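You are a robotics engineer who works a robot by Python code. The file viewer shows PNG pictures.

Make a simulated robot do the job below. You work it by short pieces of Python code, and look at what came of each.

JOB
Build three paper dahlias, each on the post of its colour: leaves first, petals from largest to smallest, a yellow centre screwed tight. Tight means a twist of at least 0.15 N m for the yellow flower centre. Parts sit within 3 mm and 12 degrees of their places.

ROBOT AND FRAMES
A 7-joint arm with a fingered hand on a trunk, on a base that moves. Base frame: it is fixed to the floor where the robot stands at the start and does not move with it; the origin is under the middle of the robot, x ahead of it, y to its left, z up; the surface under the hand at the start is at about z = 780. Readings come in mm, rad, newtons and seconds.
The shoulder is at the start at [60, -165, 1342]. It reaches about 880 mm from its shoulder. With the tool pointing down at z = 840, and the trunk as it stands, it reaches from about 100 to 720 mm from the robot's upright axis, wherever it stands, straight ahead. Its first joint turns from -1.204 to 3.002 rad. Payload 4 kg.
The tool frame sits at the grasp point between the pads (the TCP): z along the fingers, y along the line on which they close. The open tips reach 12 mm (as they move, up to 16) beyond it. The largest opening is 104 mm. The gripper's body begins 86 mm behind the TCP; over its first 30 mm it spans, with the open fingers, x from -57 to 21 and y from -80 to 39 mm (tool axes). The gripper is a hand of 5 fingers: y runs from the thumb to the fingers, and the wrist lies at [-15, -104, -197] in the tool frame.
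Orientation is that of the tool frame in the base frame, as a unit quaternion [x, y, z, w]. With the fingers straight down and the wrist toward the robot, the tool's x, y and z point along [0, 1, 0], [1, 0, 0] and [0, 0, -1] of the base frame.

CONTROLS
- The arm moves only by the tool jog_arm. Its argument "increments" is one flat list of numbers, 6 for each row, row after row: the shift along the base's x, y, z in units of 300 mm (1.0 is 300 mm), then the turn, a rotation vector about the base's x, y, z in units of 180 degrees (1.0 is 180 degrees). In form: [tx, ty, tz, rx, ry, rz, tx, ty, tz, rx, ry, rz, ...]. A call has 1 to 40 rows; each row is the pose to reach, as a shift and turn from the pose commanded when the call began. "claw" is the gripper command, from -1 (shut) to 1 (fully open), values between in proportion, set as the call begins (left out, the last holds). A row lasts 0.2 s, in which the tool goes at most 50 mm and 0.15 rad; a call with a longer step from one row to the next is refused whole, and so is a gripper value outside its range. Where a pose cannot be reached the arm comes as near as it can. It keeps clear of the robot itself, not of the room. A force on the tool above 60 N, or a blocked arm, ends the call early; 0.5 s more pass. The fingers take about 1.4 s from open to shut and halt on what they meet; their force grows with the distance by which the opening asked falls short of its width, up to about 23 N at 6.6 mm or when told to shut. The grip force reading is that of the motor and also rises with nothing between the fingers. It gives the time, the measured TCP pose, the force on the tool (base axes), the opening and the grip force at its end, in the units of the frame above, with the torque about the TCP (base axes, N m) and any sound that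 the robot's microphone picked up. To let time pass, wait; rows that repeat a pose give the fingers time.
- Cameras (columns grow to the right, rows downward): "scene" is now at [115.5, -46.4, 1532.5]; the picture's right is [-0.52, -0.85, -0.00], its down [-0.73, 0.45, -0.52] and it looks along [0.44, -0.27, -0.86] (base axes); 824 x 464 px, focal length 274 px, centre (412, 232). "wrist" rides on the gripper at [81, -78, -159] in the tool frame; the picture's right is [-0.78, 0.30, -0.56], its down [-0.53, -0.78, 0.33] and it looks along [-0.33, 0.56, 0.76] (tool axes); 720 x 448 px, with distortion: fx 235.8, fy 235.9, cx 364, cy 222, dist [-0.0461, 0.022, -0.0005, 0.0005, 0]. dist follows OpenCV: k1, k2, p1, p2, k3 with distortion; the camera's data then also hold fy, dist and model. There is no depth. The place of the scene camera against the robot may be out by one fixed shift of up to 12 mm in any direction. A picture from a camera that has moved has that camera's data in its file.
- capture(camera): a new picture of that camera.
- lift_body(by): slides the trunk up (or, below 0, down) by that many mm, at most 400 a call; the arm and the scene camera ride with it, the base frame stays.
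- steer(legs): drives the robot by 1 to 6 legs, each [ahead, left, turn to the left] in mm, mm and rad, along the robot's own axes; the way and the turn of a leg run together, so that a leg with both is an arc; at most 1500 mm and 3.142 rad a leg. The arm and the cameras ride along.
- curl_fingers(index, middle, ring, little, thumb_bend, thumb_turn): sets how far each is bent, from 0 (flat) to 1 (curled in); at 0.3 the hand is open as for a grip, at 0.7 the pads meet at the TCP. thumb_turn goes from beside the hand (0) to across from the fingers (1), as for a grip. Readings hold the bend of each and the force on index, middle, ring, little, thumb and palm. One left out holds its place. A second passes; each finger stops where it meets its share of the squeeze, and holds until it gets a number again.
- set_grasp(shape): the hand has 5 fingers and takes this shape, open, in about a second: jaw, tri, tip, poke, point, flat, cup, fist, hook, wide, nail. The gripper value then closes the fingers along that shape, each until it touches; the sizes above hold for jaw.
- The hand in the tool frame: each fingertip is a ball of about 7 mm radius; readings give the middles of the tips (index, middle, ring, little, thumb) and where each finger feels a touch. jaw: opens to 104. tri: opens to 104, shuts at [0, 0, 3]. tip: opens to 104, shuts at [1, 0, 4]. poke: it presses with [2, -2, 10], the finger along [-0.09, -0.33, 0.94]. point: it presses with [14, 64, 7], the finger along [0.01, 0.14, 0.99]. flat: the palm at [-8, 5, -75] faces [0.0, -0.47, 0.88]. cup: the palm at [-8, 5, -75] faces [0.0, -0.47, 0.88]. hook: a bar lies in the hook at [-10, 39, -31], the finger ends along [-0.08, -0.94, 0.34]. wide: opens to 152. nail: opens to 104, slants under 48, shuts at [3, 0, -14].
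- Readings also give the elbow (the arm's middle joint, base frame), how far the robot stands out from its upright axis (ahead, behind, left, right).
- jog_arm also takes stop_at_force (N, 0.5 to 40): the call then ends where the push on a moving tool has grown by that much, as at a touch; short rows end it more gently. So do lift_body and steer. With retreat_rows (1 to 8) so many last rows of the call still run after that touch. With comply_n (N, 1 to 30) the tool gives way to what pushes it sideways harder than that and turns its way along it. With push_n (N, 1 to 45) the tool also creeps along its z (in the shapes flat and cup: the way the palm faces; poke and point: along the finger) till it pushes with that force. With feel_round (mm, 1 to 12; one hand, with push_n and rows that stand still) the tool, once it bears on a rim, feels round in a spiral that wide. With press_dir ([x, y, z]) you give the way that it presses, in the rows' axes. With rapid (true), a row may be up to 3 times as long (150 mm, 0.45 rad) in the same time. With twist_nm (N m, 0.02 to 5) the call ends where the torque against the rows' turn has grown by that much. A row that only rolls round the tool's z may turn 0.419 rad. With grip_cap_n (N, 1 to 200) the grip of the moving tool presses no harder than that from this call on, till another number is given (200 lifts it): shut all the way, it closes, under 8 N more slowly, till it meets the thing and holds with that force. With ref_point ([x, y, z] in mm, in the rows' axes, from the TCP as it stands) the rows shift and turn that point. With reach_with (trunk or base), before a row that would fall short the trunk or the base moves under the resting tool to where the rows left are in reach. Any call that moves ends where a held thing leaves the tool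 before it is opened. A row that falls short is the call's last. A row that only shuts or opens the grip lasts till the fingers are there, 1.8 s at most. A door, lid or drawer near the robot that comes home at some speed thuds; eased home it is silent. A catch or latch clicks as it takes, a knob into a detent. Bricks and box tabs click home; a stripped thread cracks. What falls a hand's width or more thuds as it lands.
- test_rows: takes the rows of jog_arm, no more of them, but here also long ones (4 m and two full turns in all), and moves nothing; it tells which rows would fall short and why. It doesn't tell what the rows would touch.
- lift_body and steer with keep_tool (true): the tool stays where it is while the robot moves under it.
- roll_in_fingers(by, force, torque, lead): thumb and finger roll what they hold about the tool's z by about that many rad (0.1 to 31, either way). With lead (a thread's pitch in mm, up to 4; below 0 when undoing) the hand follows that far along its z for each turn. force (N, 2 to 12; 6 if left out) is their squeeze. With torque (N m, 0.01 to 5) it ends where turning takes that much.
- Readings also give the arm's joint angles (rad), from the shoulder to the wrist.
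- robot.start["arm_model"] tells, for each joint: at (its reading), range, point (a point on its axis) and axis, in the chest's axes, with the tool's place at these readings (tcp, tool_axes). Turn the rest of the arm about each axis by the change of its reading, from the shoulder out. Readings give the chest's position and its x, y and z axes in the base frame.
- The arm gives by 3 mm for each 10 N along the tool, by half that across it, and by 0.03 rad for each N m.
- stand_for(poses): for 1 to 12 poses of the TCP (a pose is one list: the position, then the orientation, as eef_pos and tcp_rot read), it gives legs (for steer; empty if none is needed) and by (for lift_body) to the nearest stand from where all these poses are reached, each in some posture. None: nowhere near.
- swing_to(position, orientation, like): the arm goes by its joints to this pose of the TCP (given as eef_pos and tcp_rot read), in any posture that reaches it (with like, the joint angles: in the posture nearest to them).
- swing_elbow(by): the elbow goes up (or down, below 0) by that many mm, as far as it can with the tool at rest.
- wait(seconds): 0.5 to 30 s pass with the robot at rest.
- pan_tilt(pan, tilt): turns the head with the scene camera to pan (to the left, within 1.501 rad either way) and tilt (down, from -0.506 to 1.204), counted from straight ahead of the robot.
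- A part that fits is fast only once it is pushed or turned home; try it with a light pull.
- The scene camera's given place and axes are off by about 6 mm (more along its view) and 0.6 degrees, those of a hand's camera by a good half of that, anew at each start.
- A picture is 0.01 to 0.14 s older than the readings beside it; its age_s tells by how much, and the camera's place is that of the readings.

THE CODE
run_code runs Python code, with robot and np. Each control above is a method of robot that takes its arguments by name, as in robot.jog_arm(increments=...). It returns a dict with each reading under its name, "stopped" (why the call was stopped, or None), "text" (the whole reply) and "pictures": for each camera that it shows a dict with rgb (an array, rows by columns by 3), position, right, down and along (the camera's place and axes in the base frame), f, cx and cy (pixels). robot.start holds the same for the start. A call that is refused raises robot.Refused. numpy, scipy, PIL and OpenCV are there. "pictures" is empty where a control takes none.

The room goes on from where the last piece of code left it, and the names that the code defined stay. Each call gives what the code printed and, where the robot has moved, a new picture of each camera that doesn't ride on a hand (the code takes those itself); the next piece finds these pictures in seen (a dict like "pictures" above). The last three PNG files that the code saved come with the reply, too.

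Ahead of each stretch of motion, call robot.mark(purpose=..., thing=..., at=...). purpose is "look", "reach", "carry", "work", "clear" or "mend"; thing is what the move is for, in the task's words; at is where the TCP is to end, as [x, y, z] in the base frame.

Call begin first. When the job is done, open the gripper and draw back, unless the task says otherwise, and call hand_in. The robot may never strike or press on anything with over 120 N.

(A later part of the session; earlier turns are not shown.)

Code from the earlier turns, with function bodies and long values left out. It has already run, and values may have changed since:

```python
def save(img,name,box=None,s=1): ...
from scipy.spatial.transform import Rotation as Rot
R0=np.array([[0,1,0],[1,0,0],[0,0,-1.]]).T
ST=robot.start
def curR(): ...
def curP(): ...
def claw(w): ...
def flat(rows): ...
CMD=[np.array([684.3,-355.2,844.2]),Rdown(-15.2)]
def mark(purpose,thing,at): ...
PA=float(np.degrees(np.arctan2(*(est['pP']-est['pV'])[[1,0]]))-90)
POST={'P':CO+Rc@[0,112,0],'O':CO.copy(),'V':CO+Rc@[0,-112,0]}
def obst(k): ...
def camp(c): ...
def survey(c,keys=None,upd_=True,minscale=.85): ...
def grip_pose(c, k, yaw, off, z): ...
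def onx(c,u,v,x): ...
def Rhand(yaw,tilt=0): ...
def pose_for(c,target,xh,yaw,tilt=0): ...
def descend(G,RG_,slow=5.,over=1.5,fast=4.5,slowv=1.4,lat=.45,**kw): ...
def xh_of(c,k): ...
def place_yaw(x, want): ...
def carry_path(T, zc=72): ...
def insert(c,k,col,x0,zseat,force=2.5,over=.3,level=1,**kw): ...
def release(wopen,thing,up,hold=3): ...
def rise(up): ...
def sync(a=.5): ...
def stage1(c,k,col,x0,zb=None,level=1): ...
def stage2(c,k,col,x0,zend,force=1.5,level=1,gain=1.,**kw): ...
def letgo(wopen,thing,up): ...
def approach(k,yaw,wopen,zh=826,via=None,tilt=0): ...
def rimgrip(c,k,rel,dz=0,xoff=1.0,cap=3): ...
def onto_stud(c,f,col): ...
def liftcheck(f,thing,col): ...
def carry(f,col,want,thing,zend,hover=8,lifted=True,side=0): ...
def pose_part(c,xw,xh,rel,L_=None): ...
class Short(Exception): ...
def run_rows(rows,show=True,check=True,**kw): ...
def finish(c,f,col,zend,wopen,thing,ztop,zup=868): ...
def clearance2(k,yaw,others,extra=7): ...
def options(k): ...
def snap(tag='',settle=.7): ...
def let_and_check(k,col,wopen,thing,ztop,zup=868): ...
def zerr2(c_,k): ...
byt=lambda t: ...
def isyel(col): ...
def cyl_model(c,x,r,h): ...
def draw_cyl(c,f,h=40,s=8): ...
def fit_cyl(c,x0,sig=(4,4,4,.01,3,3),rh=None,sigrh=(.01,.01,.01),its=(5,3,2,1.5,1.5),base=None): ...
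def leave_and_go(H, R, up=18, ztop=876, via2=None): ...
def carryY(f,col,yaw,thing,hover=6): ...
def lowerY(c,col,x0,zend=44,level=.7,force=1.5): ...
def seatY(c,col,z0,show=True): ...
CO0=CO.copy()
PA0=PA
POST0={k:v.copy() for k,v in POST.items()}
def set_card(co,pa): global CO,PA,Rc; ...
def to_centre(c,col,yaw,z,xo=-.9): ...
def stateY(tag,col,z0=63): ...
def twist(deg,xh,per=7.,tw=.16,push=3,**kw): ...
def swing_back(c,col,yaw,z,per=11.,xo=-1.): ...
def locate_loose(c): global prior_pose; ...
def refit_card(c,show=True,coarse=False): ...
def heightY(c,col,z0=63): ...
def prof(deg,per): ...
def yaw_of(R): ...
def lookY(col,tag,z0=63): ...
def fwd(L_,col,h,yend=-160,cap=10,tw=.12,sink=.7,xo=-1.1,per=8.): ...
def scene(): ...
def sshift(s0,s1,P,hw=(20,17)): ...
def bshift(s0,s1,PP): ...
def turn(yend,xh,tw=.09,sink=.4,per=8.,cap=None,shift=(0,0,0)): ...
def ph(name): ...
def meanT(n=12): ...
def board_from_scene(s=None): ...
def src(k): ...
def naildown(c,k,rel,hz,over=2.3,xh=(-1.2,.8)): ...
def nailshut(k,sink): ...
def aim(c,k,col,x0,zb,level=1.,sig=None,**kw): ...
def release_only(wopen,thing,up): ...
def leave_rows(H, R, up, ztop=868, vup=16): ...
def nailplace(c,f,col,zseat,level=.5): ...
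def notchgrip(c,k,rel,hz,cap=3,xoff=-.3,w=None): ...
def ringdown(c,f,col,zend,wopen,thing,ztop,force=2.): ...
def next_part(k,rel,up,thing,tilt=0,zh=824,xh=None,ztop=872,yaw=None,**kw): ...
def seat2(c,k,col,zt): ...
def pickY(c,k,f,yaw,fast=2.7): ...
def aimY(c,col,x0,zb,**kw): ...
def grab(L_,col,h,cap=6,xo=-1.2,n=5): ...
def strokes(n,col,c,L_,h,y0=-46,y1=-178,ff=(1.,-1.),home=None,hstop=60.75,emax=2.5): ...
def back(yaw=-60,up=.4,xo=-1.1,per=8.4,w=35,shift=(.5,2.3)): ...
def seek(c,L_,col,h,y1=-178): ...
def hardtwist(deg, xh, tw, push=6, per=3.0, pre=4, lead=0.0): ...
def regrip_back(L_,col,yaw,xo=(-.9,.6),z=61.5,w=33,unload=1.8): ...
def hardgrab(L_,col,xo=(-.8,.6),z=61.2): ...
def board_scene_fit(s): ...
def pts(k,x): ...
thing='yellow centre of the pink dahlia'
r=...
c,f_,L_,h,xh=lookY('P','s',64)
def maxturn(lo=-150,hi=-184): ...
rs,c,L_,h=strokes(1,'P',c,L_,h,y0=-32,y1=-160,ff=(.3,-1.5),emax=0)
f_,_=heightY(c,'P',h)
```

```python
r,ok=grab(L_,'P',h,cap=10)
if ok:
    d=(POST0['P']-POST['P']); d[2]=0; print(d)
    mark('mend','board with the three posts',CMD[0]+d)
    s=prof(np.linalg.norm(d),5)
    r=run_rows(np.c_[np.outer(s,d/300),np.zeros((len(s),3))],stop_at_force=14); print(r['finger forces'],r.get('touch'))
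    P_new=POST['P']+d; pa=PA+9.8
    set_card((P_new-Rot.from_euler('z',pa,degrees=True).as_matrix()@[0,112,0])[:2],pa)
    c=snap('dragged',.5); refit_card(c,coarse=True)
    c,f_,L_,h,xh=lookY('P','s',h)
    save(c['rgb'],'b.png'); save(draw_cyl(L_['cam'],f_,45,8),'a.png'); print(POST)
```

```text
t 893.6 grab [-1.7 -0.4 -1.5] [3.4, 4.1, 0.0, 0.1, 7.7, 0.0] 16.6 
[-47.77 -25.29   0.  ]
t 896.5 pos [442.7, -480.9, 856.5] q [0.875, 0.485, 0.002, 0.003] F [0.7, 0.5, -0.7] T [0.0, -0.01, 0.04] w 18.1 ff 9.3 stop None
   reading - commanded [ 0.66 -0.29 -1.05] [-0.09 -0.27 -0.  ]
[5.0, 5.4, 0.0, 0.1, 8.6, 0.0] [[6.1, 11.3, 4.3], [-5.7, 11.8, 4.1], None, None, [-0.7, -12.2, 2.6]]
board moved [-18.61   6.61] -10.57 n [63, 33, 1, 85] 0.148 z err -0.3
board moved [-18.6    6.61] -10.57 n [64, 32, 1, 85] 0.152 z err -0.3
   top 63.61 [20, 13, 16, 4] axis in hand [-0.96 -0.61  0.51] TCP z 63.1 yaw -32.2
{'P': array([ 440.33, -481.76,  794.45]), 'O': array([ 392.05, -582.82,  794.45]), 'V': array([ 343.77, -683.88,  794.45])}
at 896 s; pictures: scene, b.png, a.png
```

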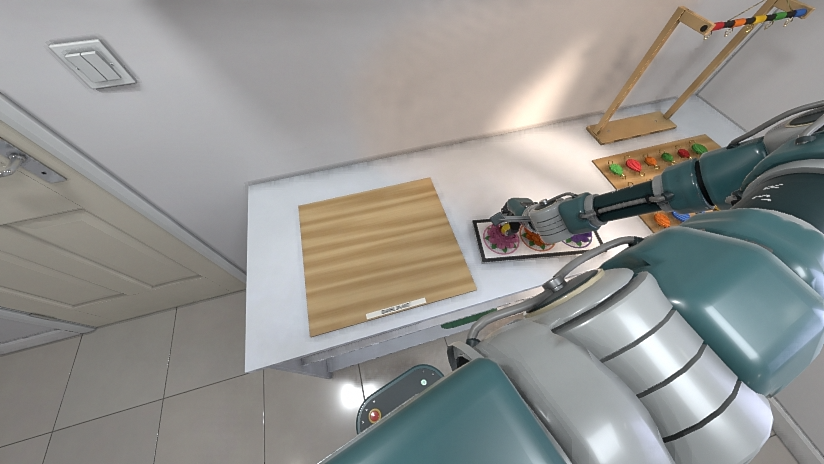

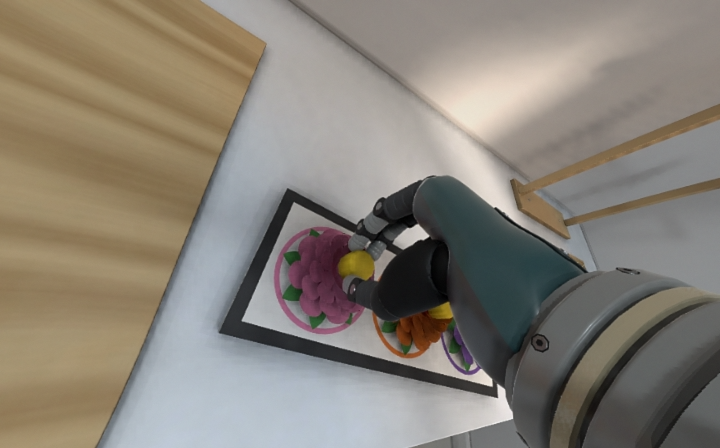

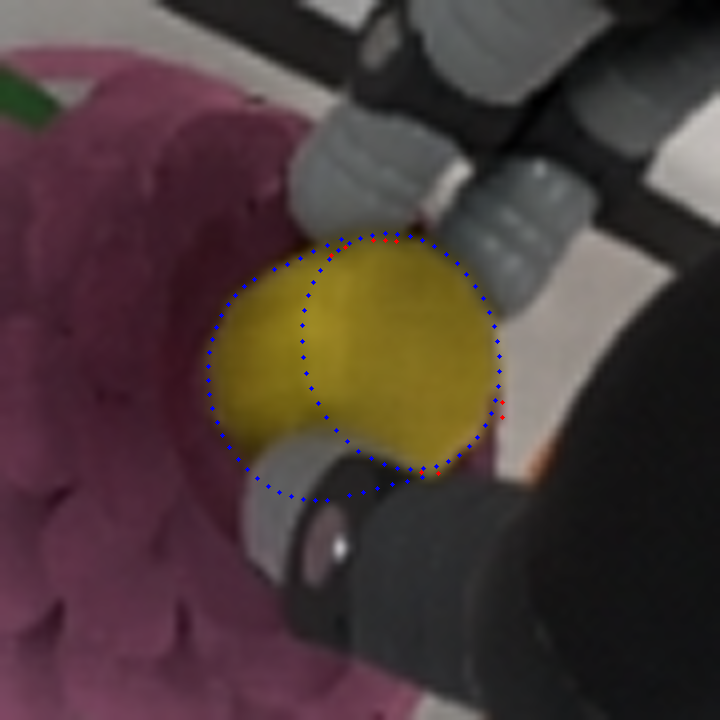

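```python
mark('work',thing,POST['P']+[0,0,61.5])
print(maxturn())
r=turn(-164,[-1.1,-.4],shift=(0,-1.,0),tw=.08,cap=6)
if not r['stopped']:
    r=back(-32,w=35); c,f_,L_,h,xh=lookY('P','s',h)
    rs,c,L_,h=strokes(2,'P',c,L_,h,y0=-32,y1=-164,ff=(.8,-1.5),emax=0)
f_,_=heightY(c,'P',h); save(draw_cyl(L_['cam'],f_,45,8),'a.png')
```

```text
-170
t 900.8 turned -132.0 F [0.8, 1.3, 1.0] T [0.02, -0.01, 0.03] [2.8, 4.0, 0.0, 0.1, 7.1, 0.1] w 17.5 None [-0.55  1.46  0.15] [0.227, 1.108, -0.541, 1.487, 1.047, -1.923, 3.025]
t 906.7 back None [-0.04 -1.46  0.15]
board moved [-20.41   7.12] -10.07 n [64, 29, 0, 84] 0.148 z err -0.2
   top 63.71 [19, 15, 19, 11] axis in hand [-3.78 -1.29 -0.07] TCP z 63.8 yaw -32.4
t 908.2 grab [-2.9  0.3 -1. ] [3.0, 2.7, 0.0, 0.0, 5.2, 0.1] 18.9 
t 912.9 turned -132.0 F [1.3, -0.1, 0.9] T [0.02, -0.06, 0.03] [4.3, 2.0, 0.0, 0.0, 5.6, 0.0] w 18.9 None [0.18 0.26 0.72] [0.208, 1.101, -0.515, 1.491, 1.037, -1.929, 3.018]
t 918.9 back None [ 0.99 -0.66  0.22]
board moved [-20.67   7.15] -9.87 n [62, 28, 0, 84] 0.145 z err -0.9
   top 62.95 [19, 16, 18, 11] axis in hand [-3.22 -1.99  0.59] TCP z 62.4 yaw -32.2
t 922.0 grab [-2.8 -0.6 -0.3] [3.2, 1.5, 0.0, 0.1, 5.4, 0.1] 16.9 
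t 926.0 turned -132.0 F [-0.4, -0.3, 1.4] T [0.0, 0.0, 0.03] [4.3, 2.2, 0.1, 0.0, 6.3, 0.0] w 18.5 None [ 0.33 -0.32 -0.42] [0.201, 1.094, -0.499, 1.489, 1.025, -1.936, 3.009]
t 931.0 back None [-0.26 -0.94  0.78]
board moved [-21.17   7.12] -10.15 n [63, 30, 0, 84] 0.156 z err -0.8
   top 62.71 [16, 16, 20, 12] axis in hand [-1.67 -1.13  0.26] TCP z 62.5 yaw -32.2
at 931 s; pictures: scene, a.png
```

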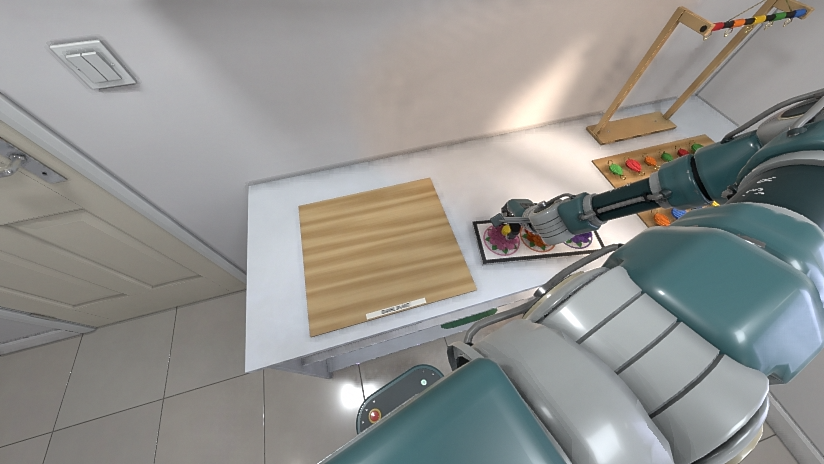

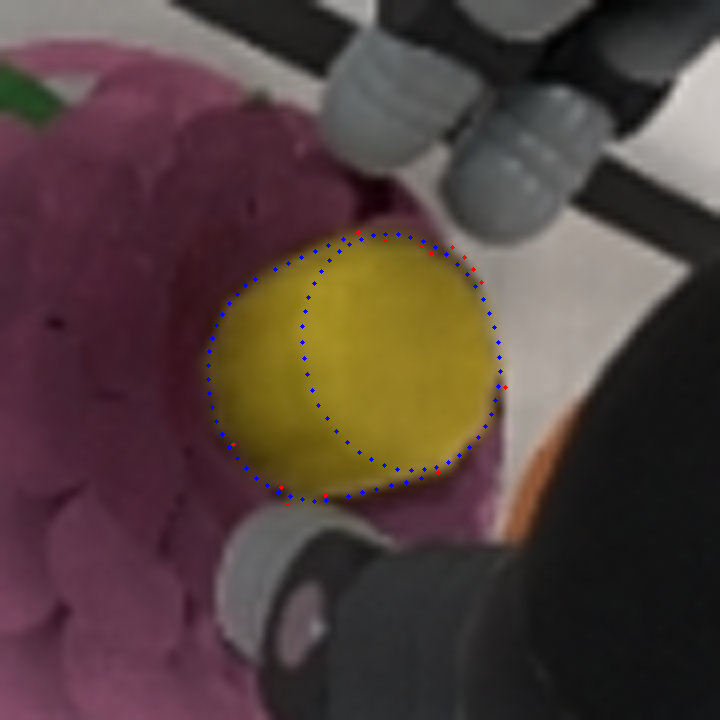

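```python
rs,c,L_,h=strokes(4,'P',c,L_,h,y0=-32,y1=-164,ff=(1.3,-1.6),emax=0)
f_,_=heightY(c,'P',h); save(draw_cyl(L_['cam'],f_,45,8),'a.png')
```

```text
t 932.5 grab [-1.  -0.7 -0.6] [3.3, 1.0, 0.1, 0.1, 5.5, 0.1] 17.2 
t 937.3 turned -132.0 F [1.3, 0.0, -0.2] T [0.03, 0.01, 0.04] [4.0, 1.9, 0.1, 0.0, 6.5, 0.0] w 16.7 None [-0.64 -1.02  1.19] [0.187, 1.082, -0.475, 1.482, 1.009, -1.941, 2.998]
t 943.1 back None [-0.13 -1.14  1.19]
board moved [-21.77   7.14] -9.86 n [61, 31, 0, 84] 0.146 z err -1.7
   top 62.37 [15, 17, 18, 12] axis in hand [-3.63 -1.69  1.09] TCP z 61.3 yaw -32.2
t 945.2 grab [-3.  -0.1  0.2] [1.7, 1.9, 0.1, 0.1, 2.6, 0.0] 19.5 
t 949.5 turned -132.0 F [-0.6, 0.3, -0.2] T [0.02, 0.03, 0.02] [1.7, 2.7, 0.1, 0.1, 3.0, 0.0] w 20.0 None [ 0.66  0.83 -0.55] [0.188, 1.091, -0.482, 1.496, 1.019, -1.943, 3.012]
t 954.5 back None [-1.63  0.31 -0.35]
board moved [-21.62   8.03] -9.93 n [60, 29, 0, 84] 0.138 z err -0.7
   top 62.15 [13, 15, 23, 12] axis in hand [-2.   -0.84  0.52] TCP z 61.6 yaw -32.1
t 956.4 grab [-1.1 -0.3 -0.2] [2.2, 2.4, 0.0, 0.0, 3.1, 0.1] 20.0 
t 960.8 turned -132.0 F [0.1, 0.1, 0.2] T [-0.02, 0.02, -0.02] [2.3, 3.6, 0.0, 0.0, 5.2, 0.1] w 20.5 None [-0.82  0.4  -0.26] [0.194, 1.091, -0.489, 1.492, 1.021, -1.937, 3.012]
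t 966.5 back None [-0.41  0.78 -0.66]
board moved [-21.31   8.23] -9.97 n [60, 30, 0, 85] 0.141 z err -0.8
   top 61.45 [20, 16, 19, 12] axis in hand [-2.65 -1.5   0.24] TCP z 61.2 yaw -32.2
t 968.0 grab [-2.  -0.5  0.2] [1.5, 2.7, 0.1, 0.0, 3.3, 0.1] 19.8 
t 972.5 turned -132.0 F [-0.1, 2.1, 0.2] T [-0.01, 0.01, 0.01] [1.7, 4.2, 0.0, 0.0, 5.5, 0.0] w 18.3 None [ 0.34 -0.47 -0.21] [0.18, 1.077, -0.461, 1.491, 0.997, -1.95, 3.004]
t 978.4 back None [ 1.15 -0.19  0.09]
board moved [-20.64   7.76] -10.46 n [62, 29, 0, 84] 0.138 z err -0.3
   top 60.85 [19, 16, 20, 12] axis in hand [-1.77 -1.37 -1.36] TCP z 62.2 yaw -32.2
at 978 s; pictures: scene, a.png
```

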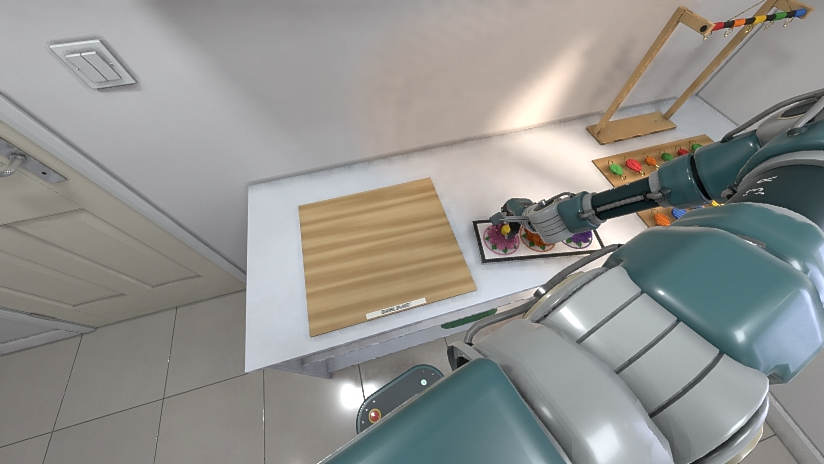

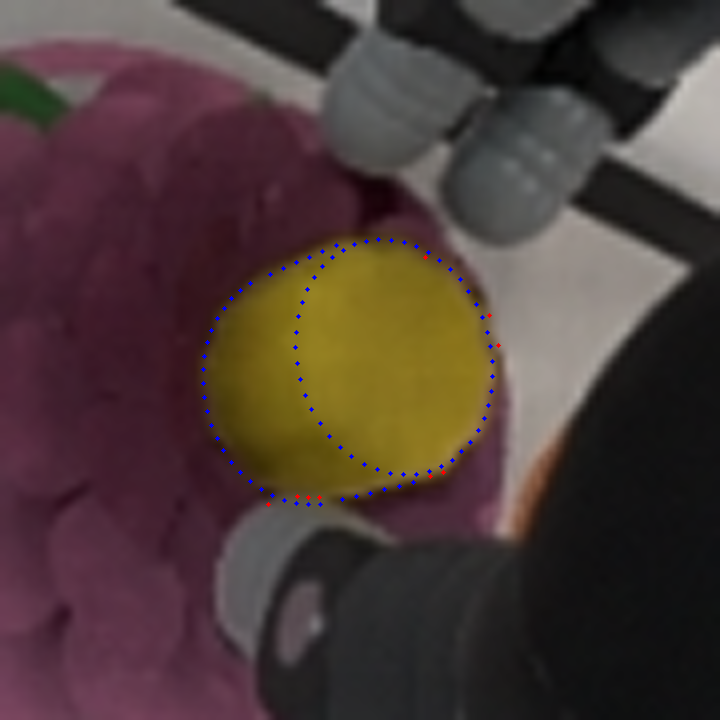

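```python
r,ok=seek(c,L_,'P',h,y1=-164)
if ok and not r['stopped']:
    r=back(-32,up=.2,shift=(.2,1.8))
c,f_,L_,h,xh=lookY('P','s',h)
save(draw_cyl(L_['cam'],f_,45,8),'a.png')
```

```text
t 979.9 grab [-1.2 -0.9 -0.8] [5.8, 5.4, 0.0, 0.0, 11.0, 0.1] 19.5 
t 985.4 turned -132.0 F [1.4, -0.4, 1.3] T [-0.03, -0.02, -0.02] [6.8, 5.1, 0.0, 0.1, 12.2, 0.0] w 18.1 None [-0.32  0.8   0.64] [0.178, 1.075, -0.459, 1.489, 1.0, -1.95, 2.998]
[[7.8, 10.2, 4.3], [-6.5, 11.4, 3.5], None, None, [-0.1, -13.5, 2.5]]
t 991.4 back None [ 1.39  0.98 -0.06]
board moved [-21.69   8.6 ] -10.07 n [60, 30, 0, 84] 0.137 z err -0.7
   top 60.72 [20, 16, 17, 11] axis in hand [-3.43 -1.41 -0.44] TCP z 61.2 yaw -32.2
at 991 s; pictures: scene, a.png
```

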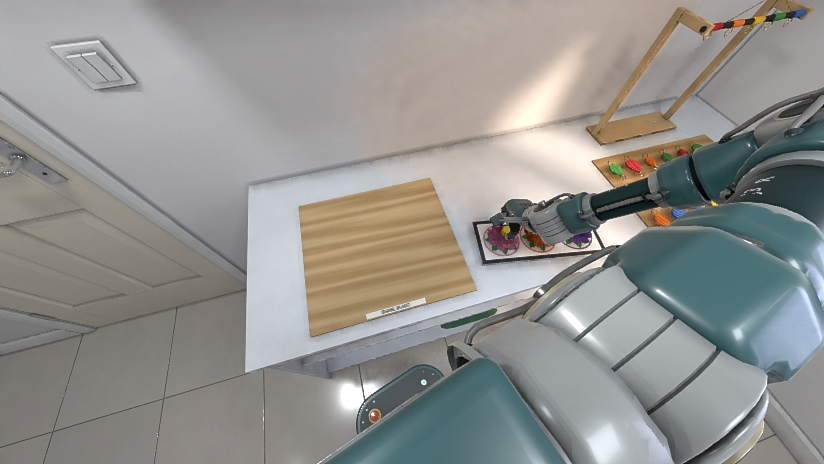

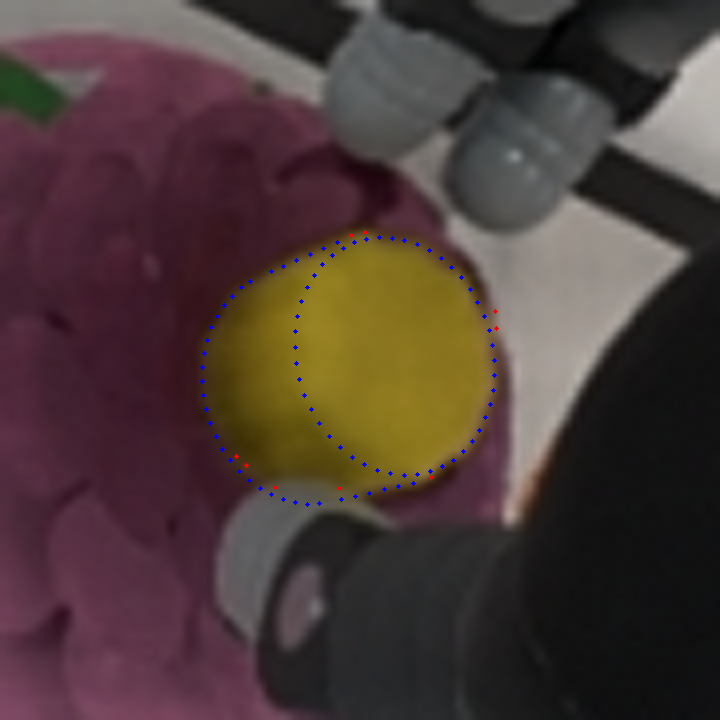

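```python
r,ok=seek(c,L_,'P',h,y1=-164)
if ok and not r['stopped']:
    r=back(-32,up=.2,shift=(-.6,1.2))
c,f_,L_,h,xh=lookY('P','s',h)
save(draw_cyl(L_['cam'],f_,45,8),'a.png')
```

```text
t 992.8 grab [-2.6 -0.   0.2] [5.0, 5.7, 0.0, 0.1, 11.3, 0.1] 17.5 
t 998.3 turned -132.0 F [1.0, 0.5, -0.2] T [0.02, 0.01, 0.0] [6.8, 6.1, 0.0, 0.0, 11.4, 0.0] w 17.7 None [ 0.26  0.59 -0.05] [0.161, 1.07, -0.435, 1.499, 0.988, -1.957, 3.002]
[[5.5, 11.0, 3.6], [-6.6, 10.9, 5.0], None, None, [0.9, -13.1, 3.6]]
t 1003.7 back None [-1.33  0.17 -0.85]
board moved [-22.16   7.36] -10.02 n [61, 32, 0, 84] 0.142 z err -0.3
   top 60.36 [22, 16, 20, 12] axis in hand [-0.4  -0.23 -1.07] TCP z 61.4 yaw -32.3
at 1004 s; pictures: scene, a.png
```

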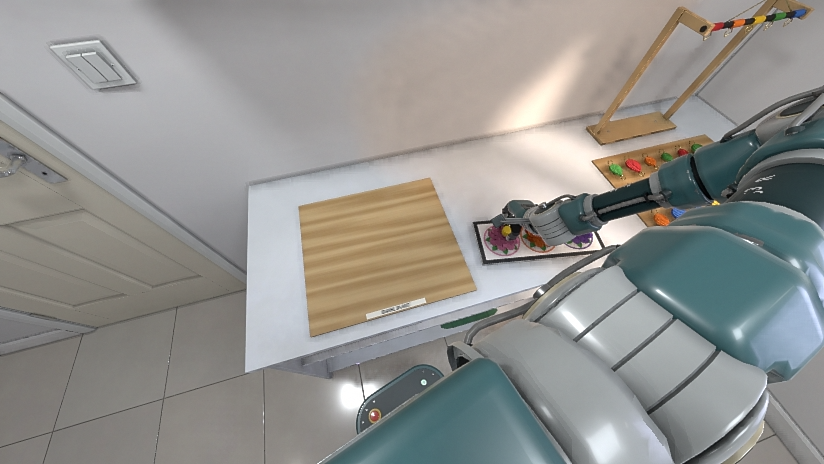

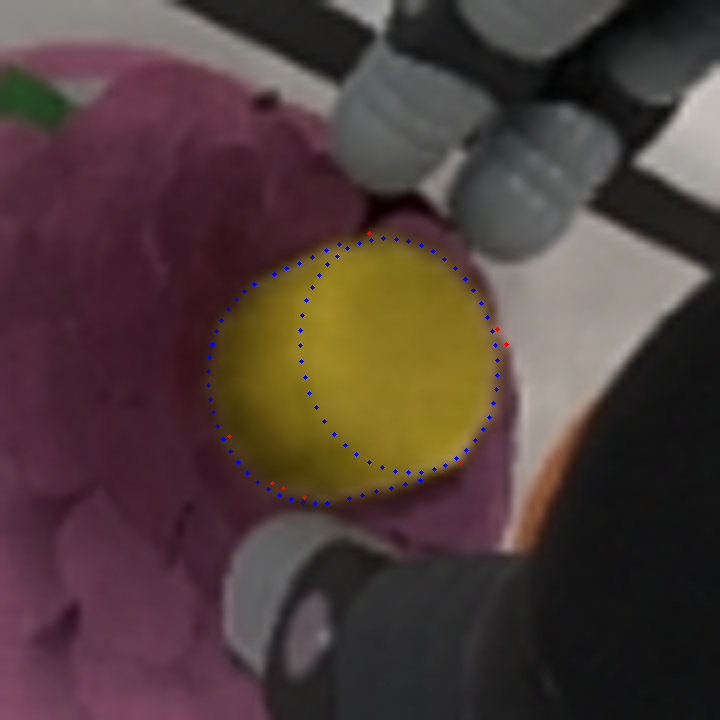

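```python
r,ok=seek(c,L_,'P',h,y1=-164)
if ok and not r['stopped'] and r['torque'][2]<.05:
    r=back(-32,up=.2,shift=(-.4,1.2))
c,f_,L_,h,xh=lookY('P','s',h)
save(draw_cyl(L_['cam'],f_,45,8),'a.png')
```

```text
t 1005.6 grab [ 0.6 -0.6 -0. ] [6.1, 5.2, 0.0, 0.1, 11.4, 0.1] 18.3 
t 1010.6 turned -100.2 F [0.8, 0.6, 0.0] T [0.01, 0.0, 0.04] [6.7, 4.8, 0.0, 0.1, 11.3, 0.1] w 18.2 stopped in row 17: the torque grew by the amount asked; the commanded pose is now the measured one [ 0.05  0.03 -1.54] [0.105, 1.185, -0.567, 1.703, 0.81, -1.794, 2.681]
[[6.7, 10.1, 4.5], [-6.9, 10.9, 4.3], None, None, [-0.3, -13.0, 3.5]]
board moved [-21.68   6.96] -10.09 n [78, 23, 0, 94] 0.146 z err 0.0
   top 60.08 [21, 1, 4, 6] axis in hand [-1.27 -0.7  -1.27] TCP z 61.4 yaw -132.4
at 1011 s; pictures: scene, a.png
```

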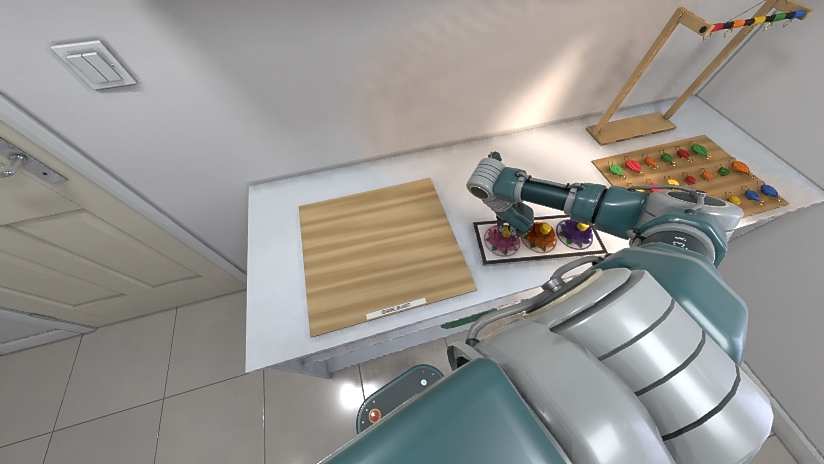

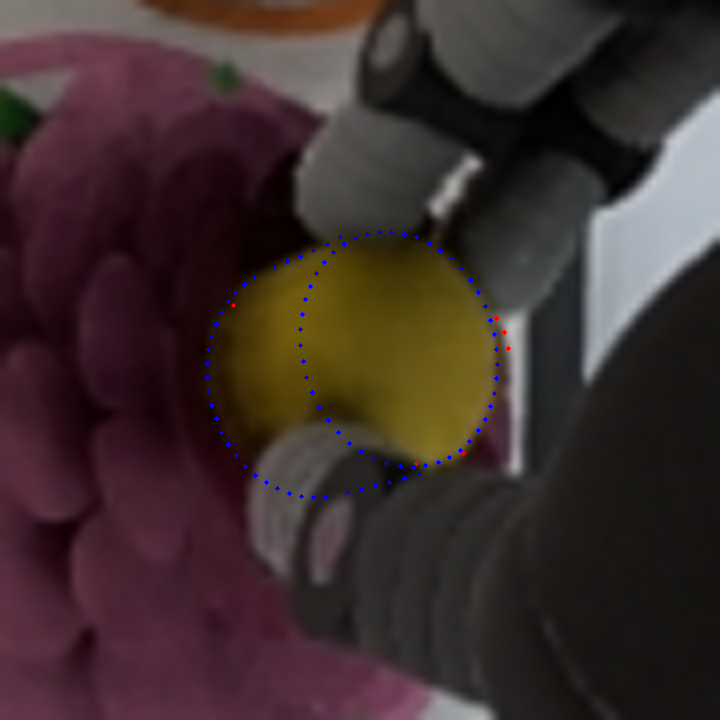

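```python
CMD[0]=curP(); CMD[1]=curR()
r=hardtwist(28,xh,tw=.14,push=6,pre=4,lead=-.8)
c,f_,L_,h,xh=lookY('P','s',h)
save(draw_cyl(L_['cam'],f_,45,8),'a.png'); print(ST['joint angles'])
```

```text
t 1014.4 turned -28 F [1.1, -1.4, 5.4] T [-0.03, 0.02, 0.15] [13.6, 10.5, 0.0, 0.0, 23.9, 0.0] w 15.1 None 
 [[6.6, 10.6, 3.6], [-6.9, 10.7, 3.9], None, None, [0.2, -12.7, 2.8]]
board moved [-22.52   7.57] -10.5 n [98, 25, 0, 93] 0.16 z err -0.8
   top 59.62 [22, 5, 4, 4] axis in hand [-0.93 -0.74 -1.04] TCP z 60.7 yaw -160.2
[0.152, 1.075, -0.445, 1.518, 0.953, -1.941, 2.95]
at 1014 s; pictures: scene, a.png
```

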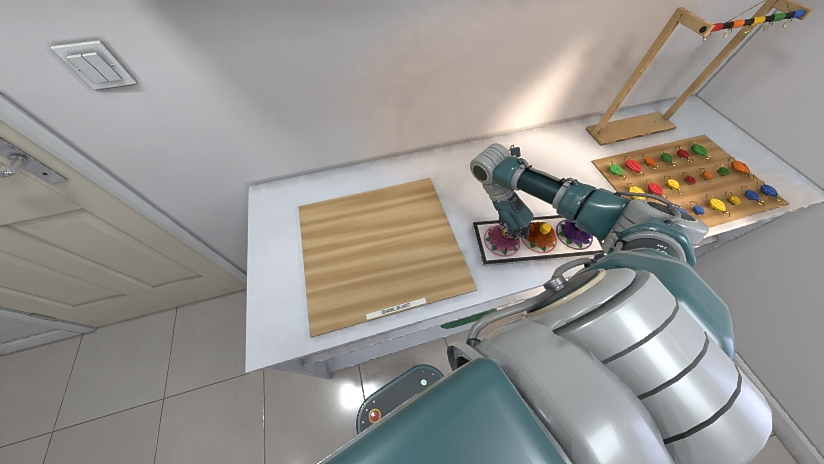

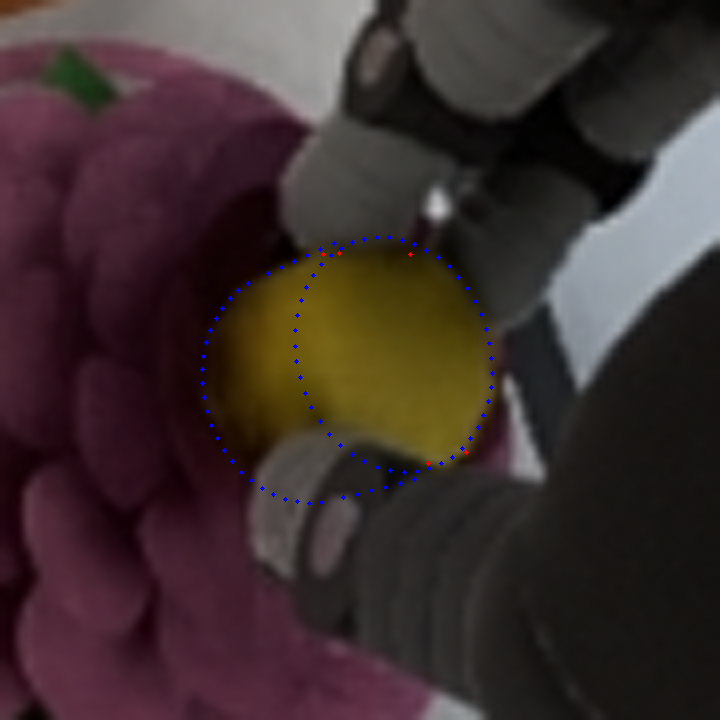

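```python
print(c['st']['torque'])
r=regrip_back(L_,'P',-110)
CMD[0]=curP(); CMD[1]=curR()
c,f_,L_,h,xh=lookY('P','s',h)
save(draw_cyl(L_['cam'],f_,45,8),'a.png')
```

```text
[-0.03, 0.02, 0.15]
t 1016.9 [0.0, 0.0, 0.0, 0.0, 0.0, 0.0] [0.02, -0.01, -0.02] [-0.78  0.05 -3.73]
board moved [-22.8    6.61] -10.05 n [64, 20, 0, 101] 0.153 z err 0.1
   top 61.52 [15, 3, 3, 7] axis in hand [-0.1   1.25  1.06] TCP z 60.5 yaw -109.9
at 1017 s; pictures: scene, a.png
```

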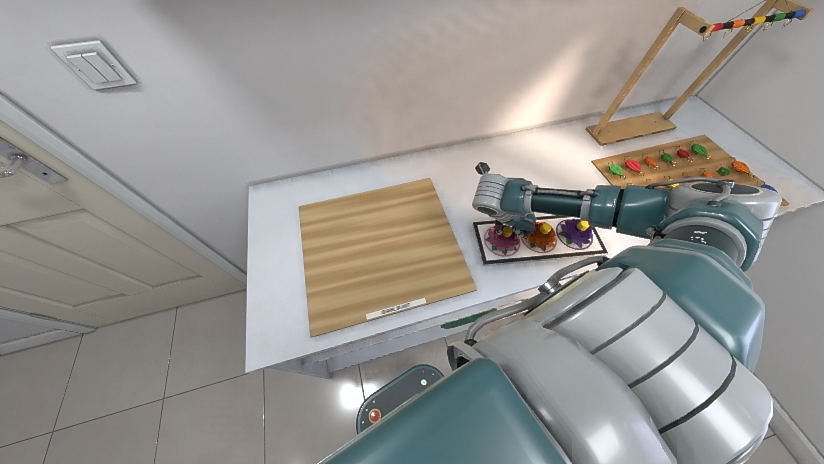

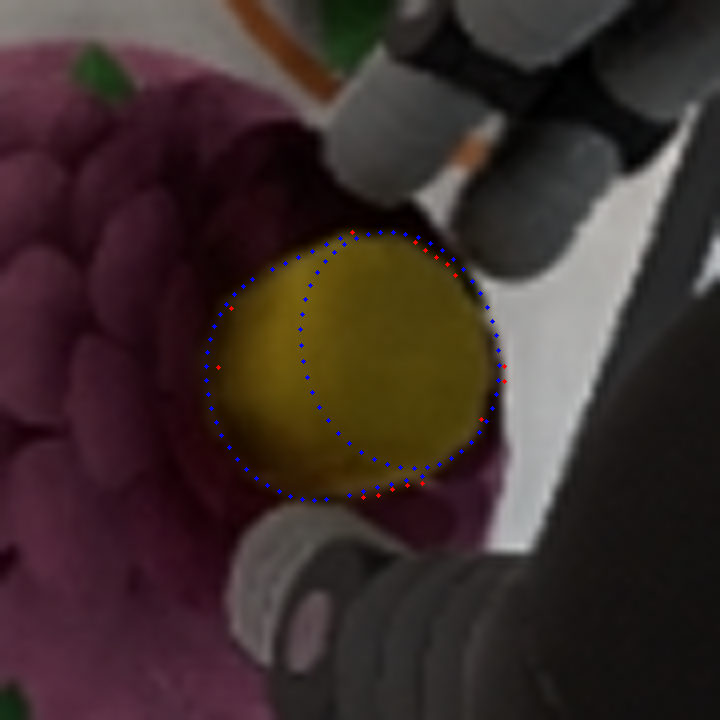

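```python
r,ok=hardgrab(L_,'P')
if ok:
    T0=max(0,r['torque'][2])
    r=hardtwist(32,[-.8,.2],tw=round(.22-T0,3),push=7,pre=3,lead=-1.1)
    if not r['stopped'] and r['torque'][2]<.19:
        r=hardtwist(14,[-.8,-.4],tw=round(max(.04,.23-r['torque'][2]),3),push=7,pre=0,lead=-.6)
    mark('clear',thing,CMD[0]+[0,0,40])
    r2=run_rows([[0,0,z/300,0,0,0] for z in(1.8,2.4,2.4,5,13,26,36,40)],check=False,claw=claw(44),grip_cap_n=200); print(r2['finger forces'])
    CMD[0]=curP(); CMD[1]=curR()
    c,f_,L_,h,xh=lookY('P','s',60)
    save(c['rgb'],'b.png'); save(draw_cyl(L_['cam'],f_,45,8),'a.png'); print(POST)
```

```text
t 1018.9 grab [ 0.4 -0.9  0.7] [7.0, 7.5, 0.0, 0.1, 14.5, 0.1] 18.1 [0.01, -0.04, 0.01] [[5.7, 11.9, 4.0], [-7.3, 10.4, 2.8], None, None, [0.0, -12.4, 2.9]]
t 1024.2 turned -32 F [1.6, 2.3, 7.3] T [-0.02, -0.01, 0.15] [14.3, 9.0, 0.0, 0.1, 25.4, 0.0] w 17.2 None 
 [[6.8, 12.4, 3.8], [-7.3, 11.1, 2.8], None, None, [1.3, -12.0, 2.4]]
t 1025.9 turned -14 F [2.1, -1.3, 5.9] T [-0.04, -0.02, 0.16] [15.8, 9.2, 0.1, 0.1, 22.9, 0.1] w 17.3 None 
 [[7.6, 11.8, 4.2], [-6.7, 10.4, 3.4], None, None, [0.0, -11.8, 2.9]]
t 1027.8 pos [433.9, -479.8, 889.7] q [0.84, -0.543, -0.002, 0.0] F [0.0, -0.8, 0.2] T [0.0, -0.03, 0.03] w 44.7 ff 0.0 stop None
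   reading - commanded [ 0.39 -0.72 -3.09] [-0.22  0.09 -0.06]
[0.0, 0.0, 0.0, 0.1, 0.1, 0.1]
board moved [-23.47   5.91] -10.14 n [103, 22, 0, 111] 0.161 z err -0.5
   top 60.18 [23, 14, 11, 12] axis in hand [ -1.23   1.87 -35.36] TCP z 95.5 yaw -155.9
{'P': array([ 434.7 , -482.11,  794.45]), 'O': array([ 387.18, -583.53,  794.45]), 'V': array([ 339.66, -684.95,  794.45])}
at 1028 s; pictures: scene, b.png, a.png
```

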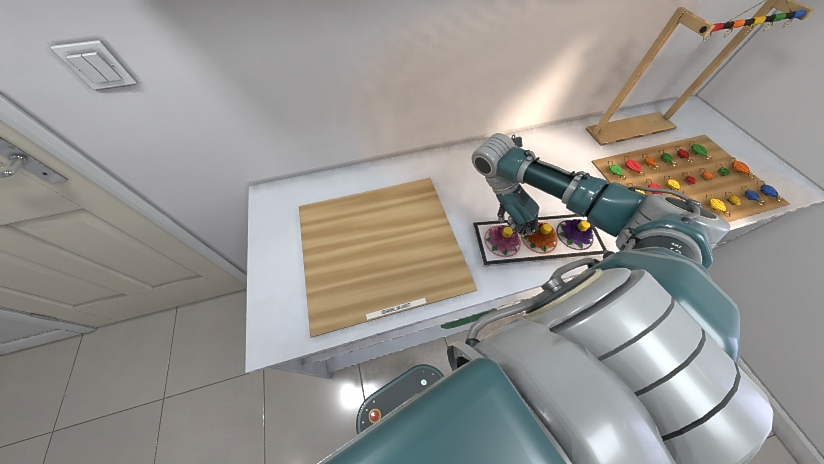

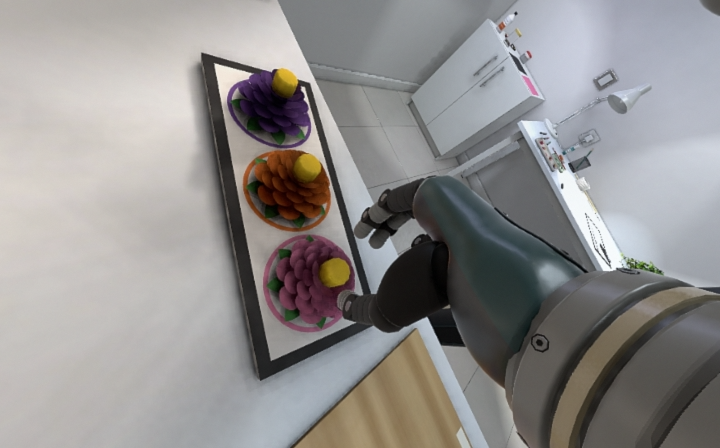

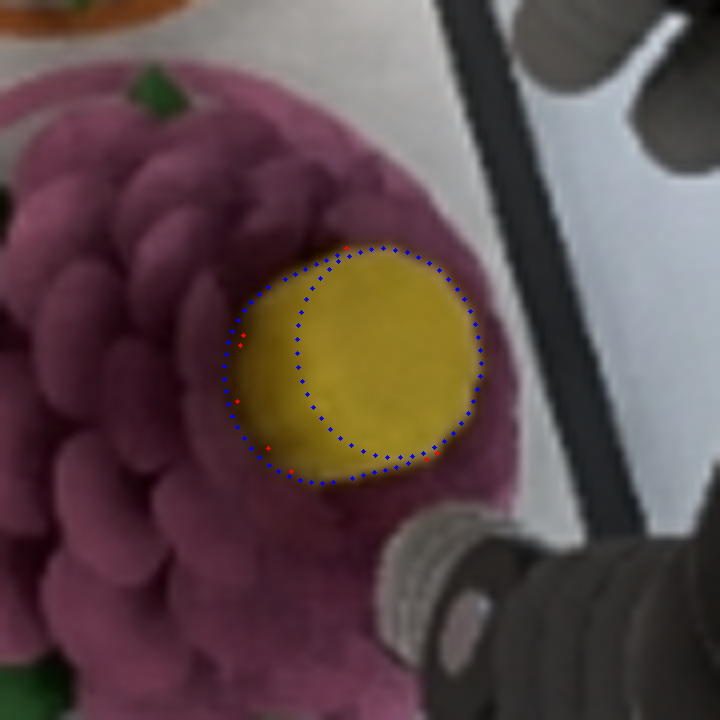

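```python
yaw=-108
P=POST['P']+[0,0,61.6]-Rhand(yaw)@np.r_[-.9,.6,0]; d=P-L_['P']; y0=yaw_of(CMD[1]); deg=yaw-y0
s=prof(deg,7.); sl=np.clip(s/.6,0,1)
mark('reach',thing,CMD[0]+d)
r=run_rows(np.c_[np.outer(sl,d[:2])/300,s*d[2]/300,np.zeros((len(s),2)),deg*s/180],claw=claw(35)); print(r['finger forces'])
c,f_,L_,h,xh=lookY('P','s',60)
save(draw_cyl(L_['cam'],f_,45,8),'a.png'); print(maxturn(-140,-176))
```

```text
t 1029.9 pos [434.9, -479.5, 855.6] q [0.987, -0.159, -0.002, 0.0] F [0.1, -0.3, -0.5] T [-0.02, 0.03, 0.0] w 35.9 ff 0.0 stop None
   reading - commanded [ 0.15  2.28 -0.16] [ 0.09  0.   -0.3 ]
[0.1, 0.1, 0.1, 0.1, 0.0, 0.1]
board moved [-23.39   6.48] -9.98 n [63, 19, 0, 102] 0.142 z err -0.5
   top 61.63 [13, 0, 6, 11] axis in hand [-0.41  0.47  0.11] TCP z 61.5 yaw -108.3
-176
at 1030 s; pictures: scene, a.png
```

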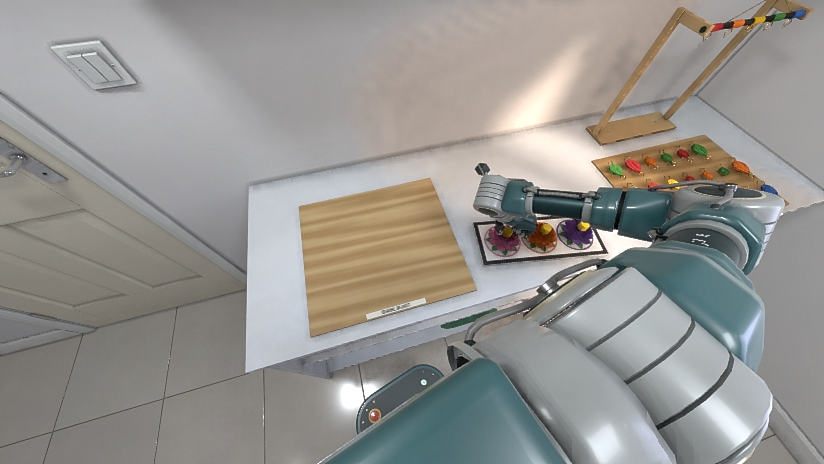

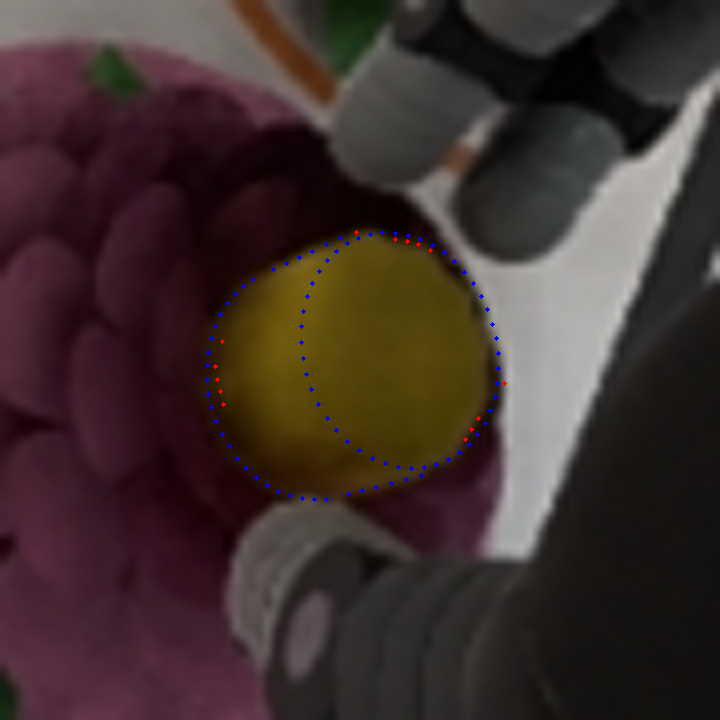

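```python
mark('work',thing,POST['P']+[0,0,61])
r,ok=hardgrab(L_,'P')
if ok:
    T0=max(0,r['torque'][2])
    r=hardtwist(36,[-.8,.2],tw=round(.23-T0,3),push=7,pre=3,lead=-1.2)
    if not r['stopped'] and r['torque'][2]<.2:
        r=hardtwist(16,[-.8,-.4],tw=round(max(.05,.24-r['torque'][2]),3),push=7,pre=0,lead=-.6)
    mark('clear',thing,CMD[0]+[0,0,2.4])
    r2=run_rows([[0,0,z/300,0,0,0] for z in(1.8,2.4,2.4)],check=False,claw=claw(40),grip_cap_n=200); print(r2['finger forces'])
    CMD[0]=curP(); CMD[1]=curR()
    c,f_,L_,h,xh=lookY('P','s',60)
    save(c['rgb'],'b.png'); save(draw_cyl(L_['cam'],f_,45,8),'a.png'); print(POST)
```

```text
t 1032.0 grab [-0.3 -0.3 -0.3] [9.0, 10.3, 0.0, 0.0, 18.0, 0.0] 16.9 [-0.04, -0.03, -0.03] [[6.0, 11.9, 3.9], [-5.9, 12.4, 3.7], None, None, [0.2, -12.6, 3.9]]
t 1035.8 turned -25.9 F [0.0, -0.2, 0.2] T [0.03, 0.09, 0.01] [10.1, 12.0, 0.1, 0.0, 17.6, 0.0] w 16.6 stopped in row 13: the torque grew by the amount asked; the commanded pose is now the measured one 
 [[7.5, 11.5, 3.2], [-4.3, 12.6, 9.7], None, None, [3.7, -10.2, 2.0]]
t 1036.9 pos [435.0, -481.9, 855.4] q [0.926, -0.378, 0.001, 0.005] F [0.4, -0.1, 0.3] T [0.01, 0.01, -0.04] w 44.2 ff 0.0 stop None
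   reading - commanded [ 1.41 -0.63 -2.61] [-0.62 -0.12 -0.47]
[0.1, 0.0, 0.1, 0.0, 0.1, 0.1]
board moved [-26.72  11.33] -9.4 n [6, 0, 0, 65] 0.118 z err -0.3
   top 63.13 [1, 1, 1, 0] axis in hand [-2.93 -7.99  1.91] TCP z 61.3 yaw -134.6
{'P': array([ 430.15, -476.08,  794.45]), 'O': array([ 383.94, -578.1 ,  794.45]), 'V': array([ 337.72, -680.12,  794.45])}
at 1037 s; pictures: scene, b.png, a.png
```

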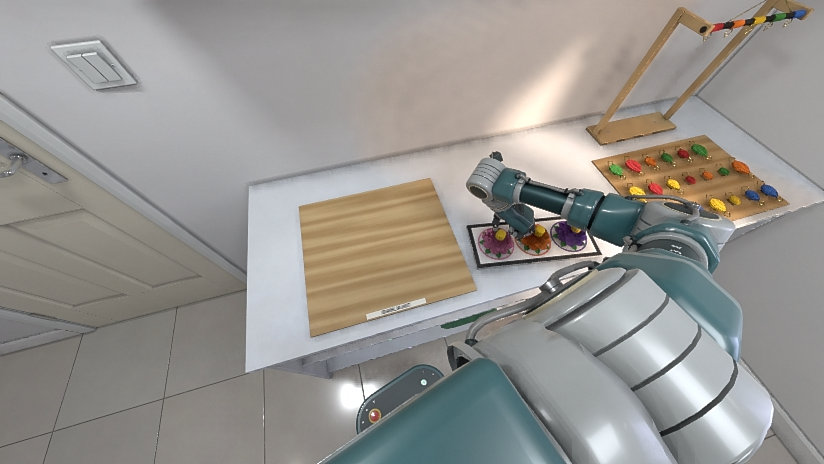

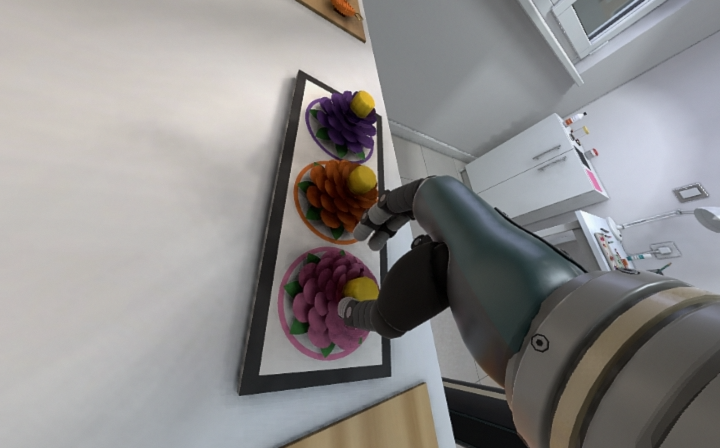

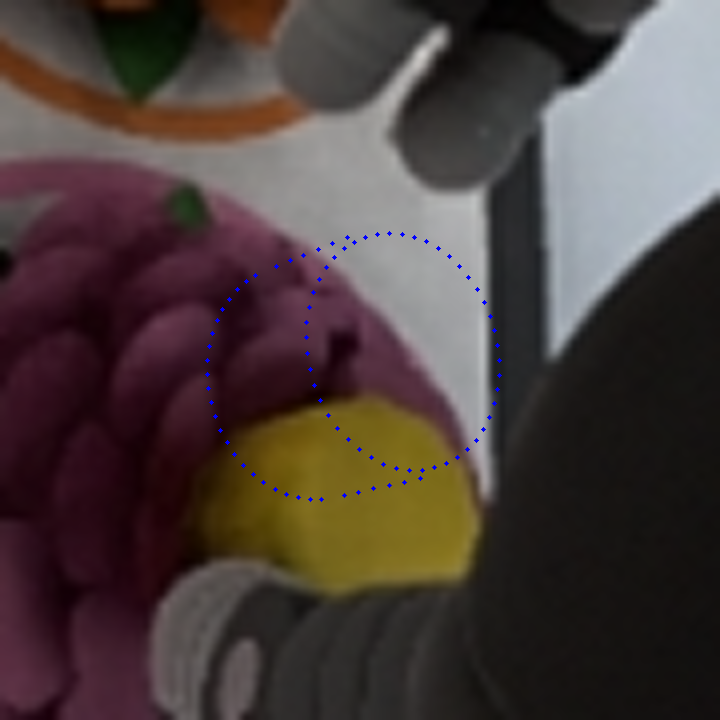

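```python
set_card(POST['O'][:2]+[-9,12],PA-1)
refit_card(c,coarse=True); refit_card(c)
f_,L_=heightY(c,'P',60); print(f_['x']-[*POST['P'],0,0,0],f_['n'])
print({k:POST[k]-POST0[k] for k in POST})
xh=(L_['R']@R0.T).T@(POST['P']+[0,0,60]-L_['P']); print(xh, ST['fingertips'])
save(draw_cyl(L_['cam'],f_,60,7),'a.png')
```

```text
board moved [-19.26  27.59] -9.42 n [82, 24, 0, 95] 0.151 z err 0.2
board moved [-19.26  27.59] -9.42 n [82, 24, 0, 95] 0.151 z err 0.2
[-0.   -0.   59.98 -0.   -0.   -0.  ] [13, 7, 3, 6]
{'P': array([-1.94, 21.4 ,  0.  ]), 'O': array([-19.26,  27.59,   0.  ]), 'V': array([-36.58,  33.79,   0.  ])}
[-18.93 -13.69  -1.61] [[9.7, 26.8, 4.3], [-8.9, 27.6, 3.9], [-25.9, -7.0, -56.9], [-36.7, -9.0, -62.8], [-3.1, -36.2, 2.0]]
at 1037 s; pictures: a.png
```

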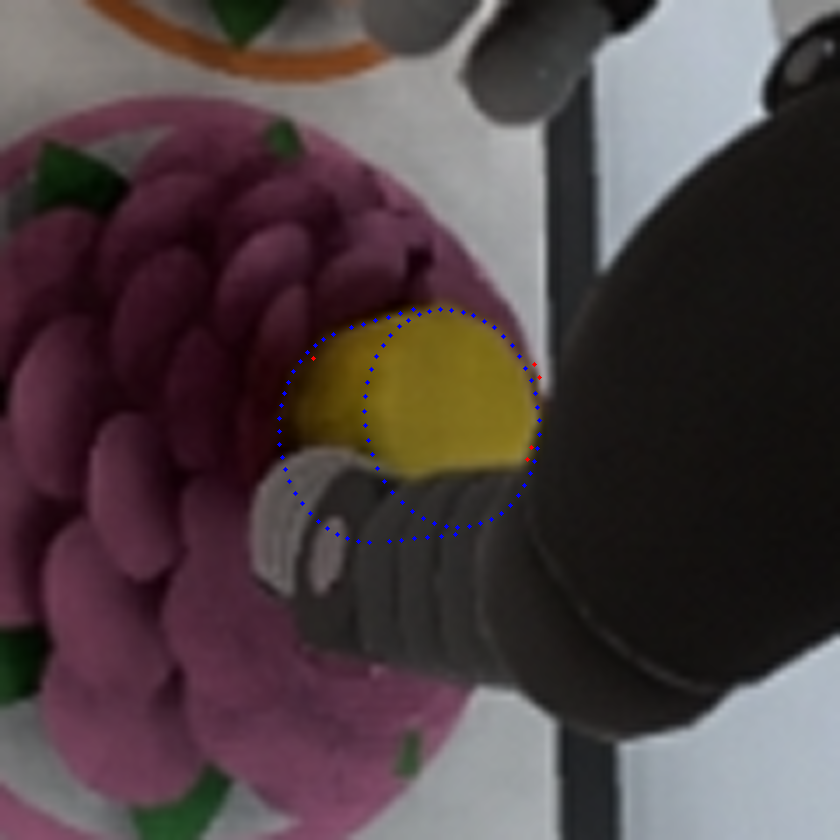

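```python
y0=yaw_of(CMD[1]); yaw=-126
P=POST['P']+[0,0,61.8]-Rhand(yaw)@np.r_[-.9,1.0,0]; d=P-L_['P']; deg=yaw-y0
s=prof(np.linalg.norm(d),6.); print(d)
mark('mend',thing,CMD[0]+d)
r=run_rows(np.c_[np.outer(s,d[:2])/300,(s*d[2]+1.2*np.minimum(1,np.minimum(s,1-s)*6))/300,np.zeros((len(s),2)),deg*s/180],claw=claw(36)); print(r['finger forces'],r['fingertips'])
c,f_,L_,h,xh=lookY('P','s',60)
save(draw_cyl(L_['cam'],f_,45,8),'a.png'); print(maxturn(-140,-164))
```

```text
[ 2.2  22.93 -0.11]
t 1038.4 pos [438.4, -459.1, 857.5] q [0.952, -0.307, 0.003, 0.004] F [-0.3, -0.1, 0.4] T [0.0, -0.01, 0.02] w 36.7 ff 0.1 stop None
   reading - commanded [ 1.2  -0.13  2.21] [ 0.04 -0.21  0.25]
[0.1, 0.0, 0.0, 0.1, 0.1, 0.1] [[9.3, 25.2, 4.0], [-9.3, 25.4, 3.8], [-24.9, -6.8, -55.8], [-35.6, -8.6, -61.6], [0.0, -27.4, 3.5]]
board moved [-25.46  29.19] -7.36 n [71, 14, 0, 91] 0.128 z err -0.6
   top 60.82 [18, 3, 12, 12] axis in hand [ 2.63 -9.42 -1.22] TCP z 62.2 yaw -126.1
-164
at 1038 s; pictures: scene, a.png
```

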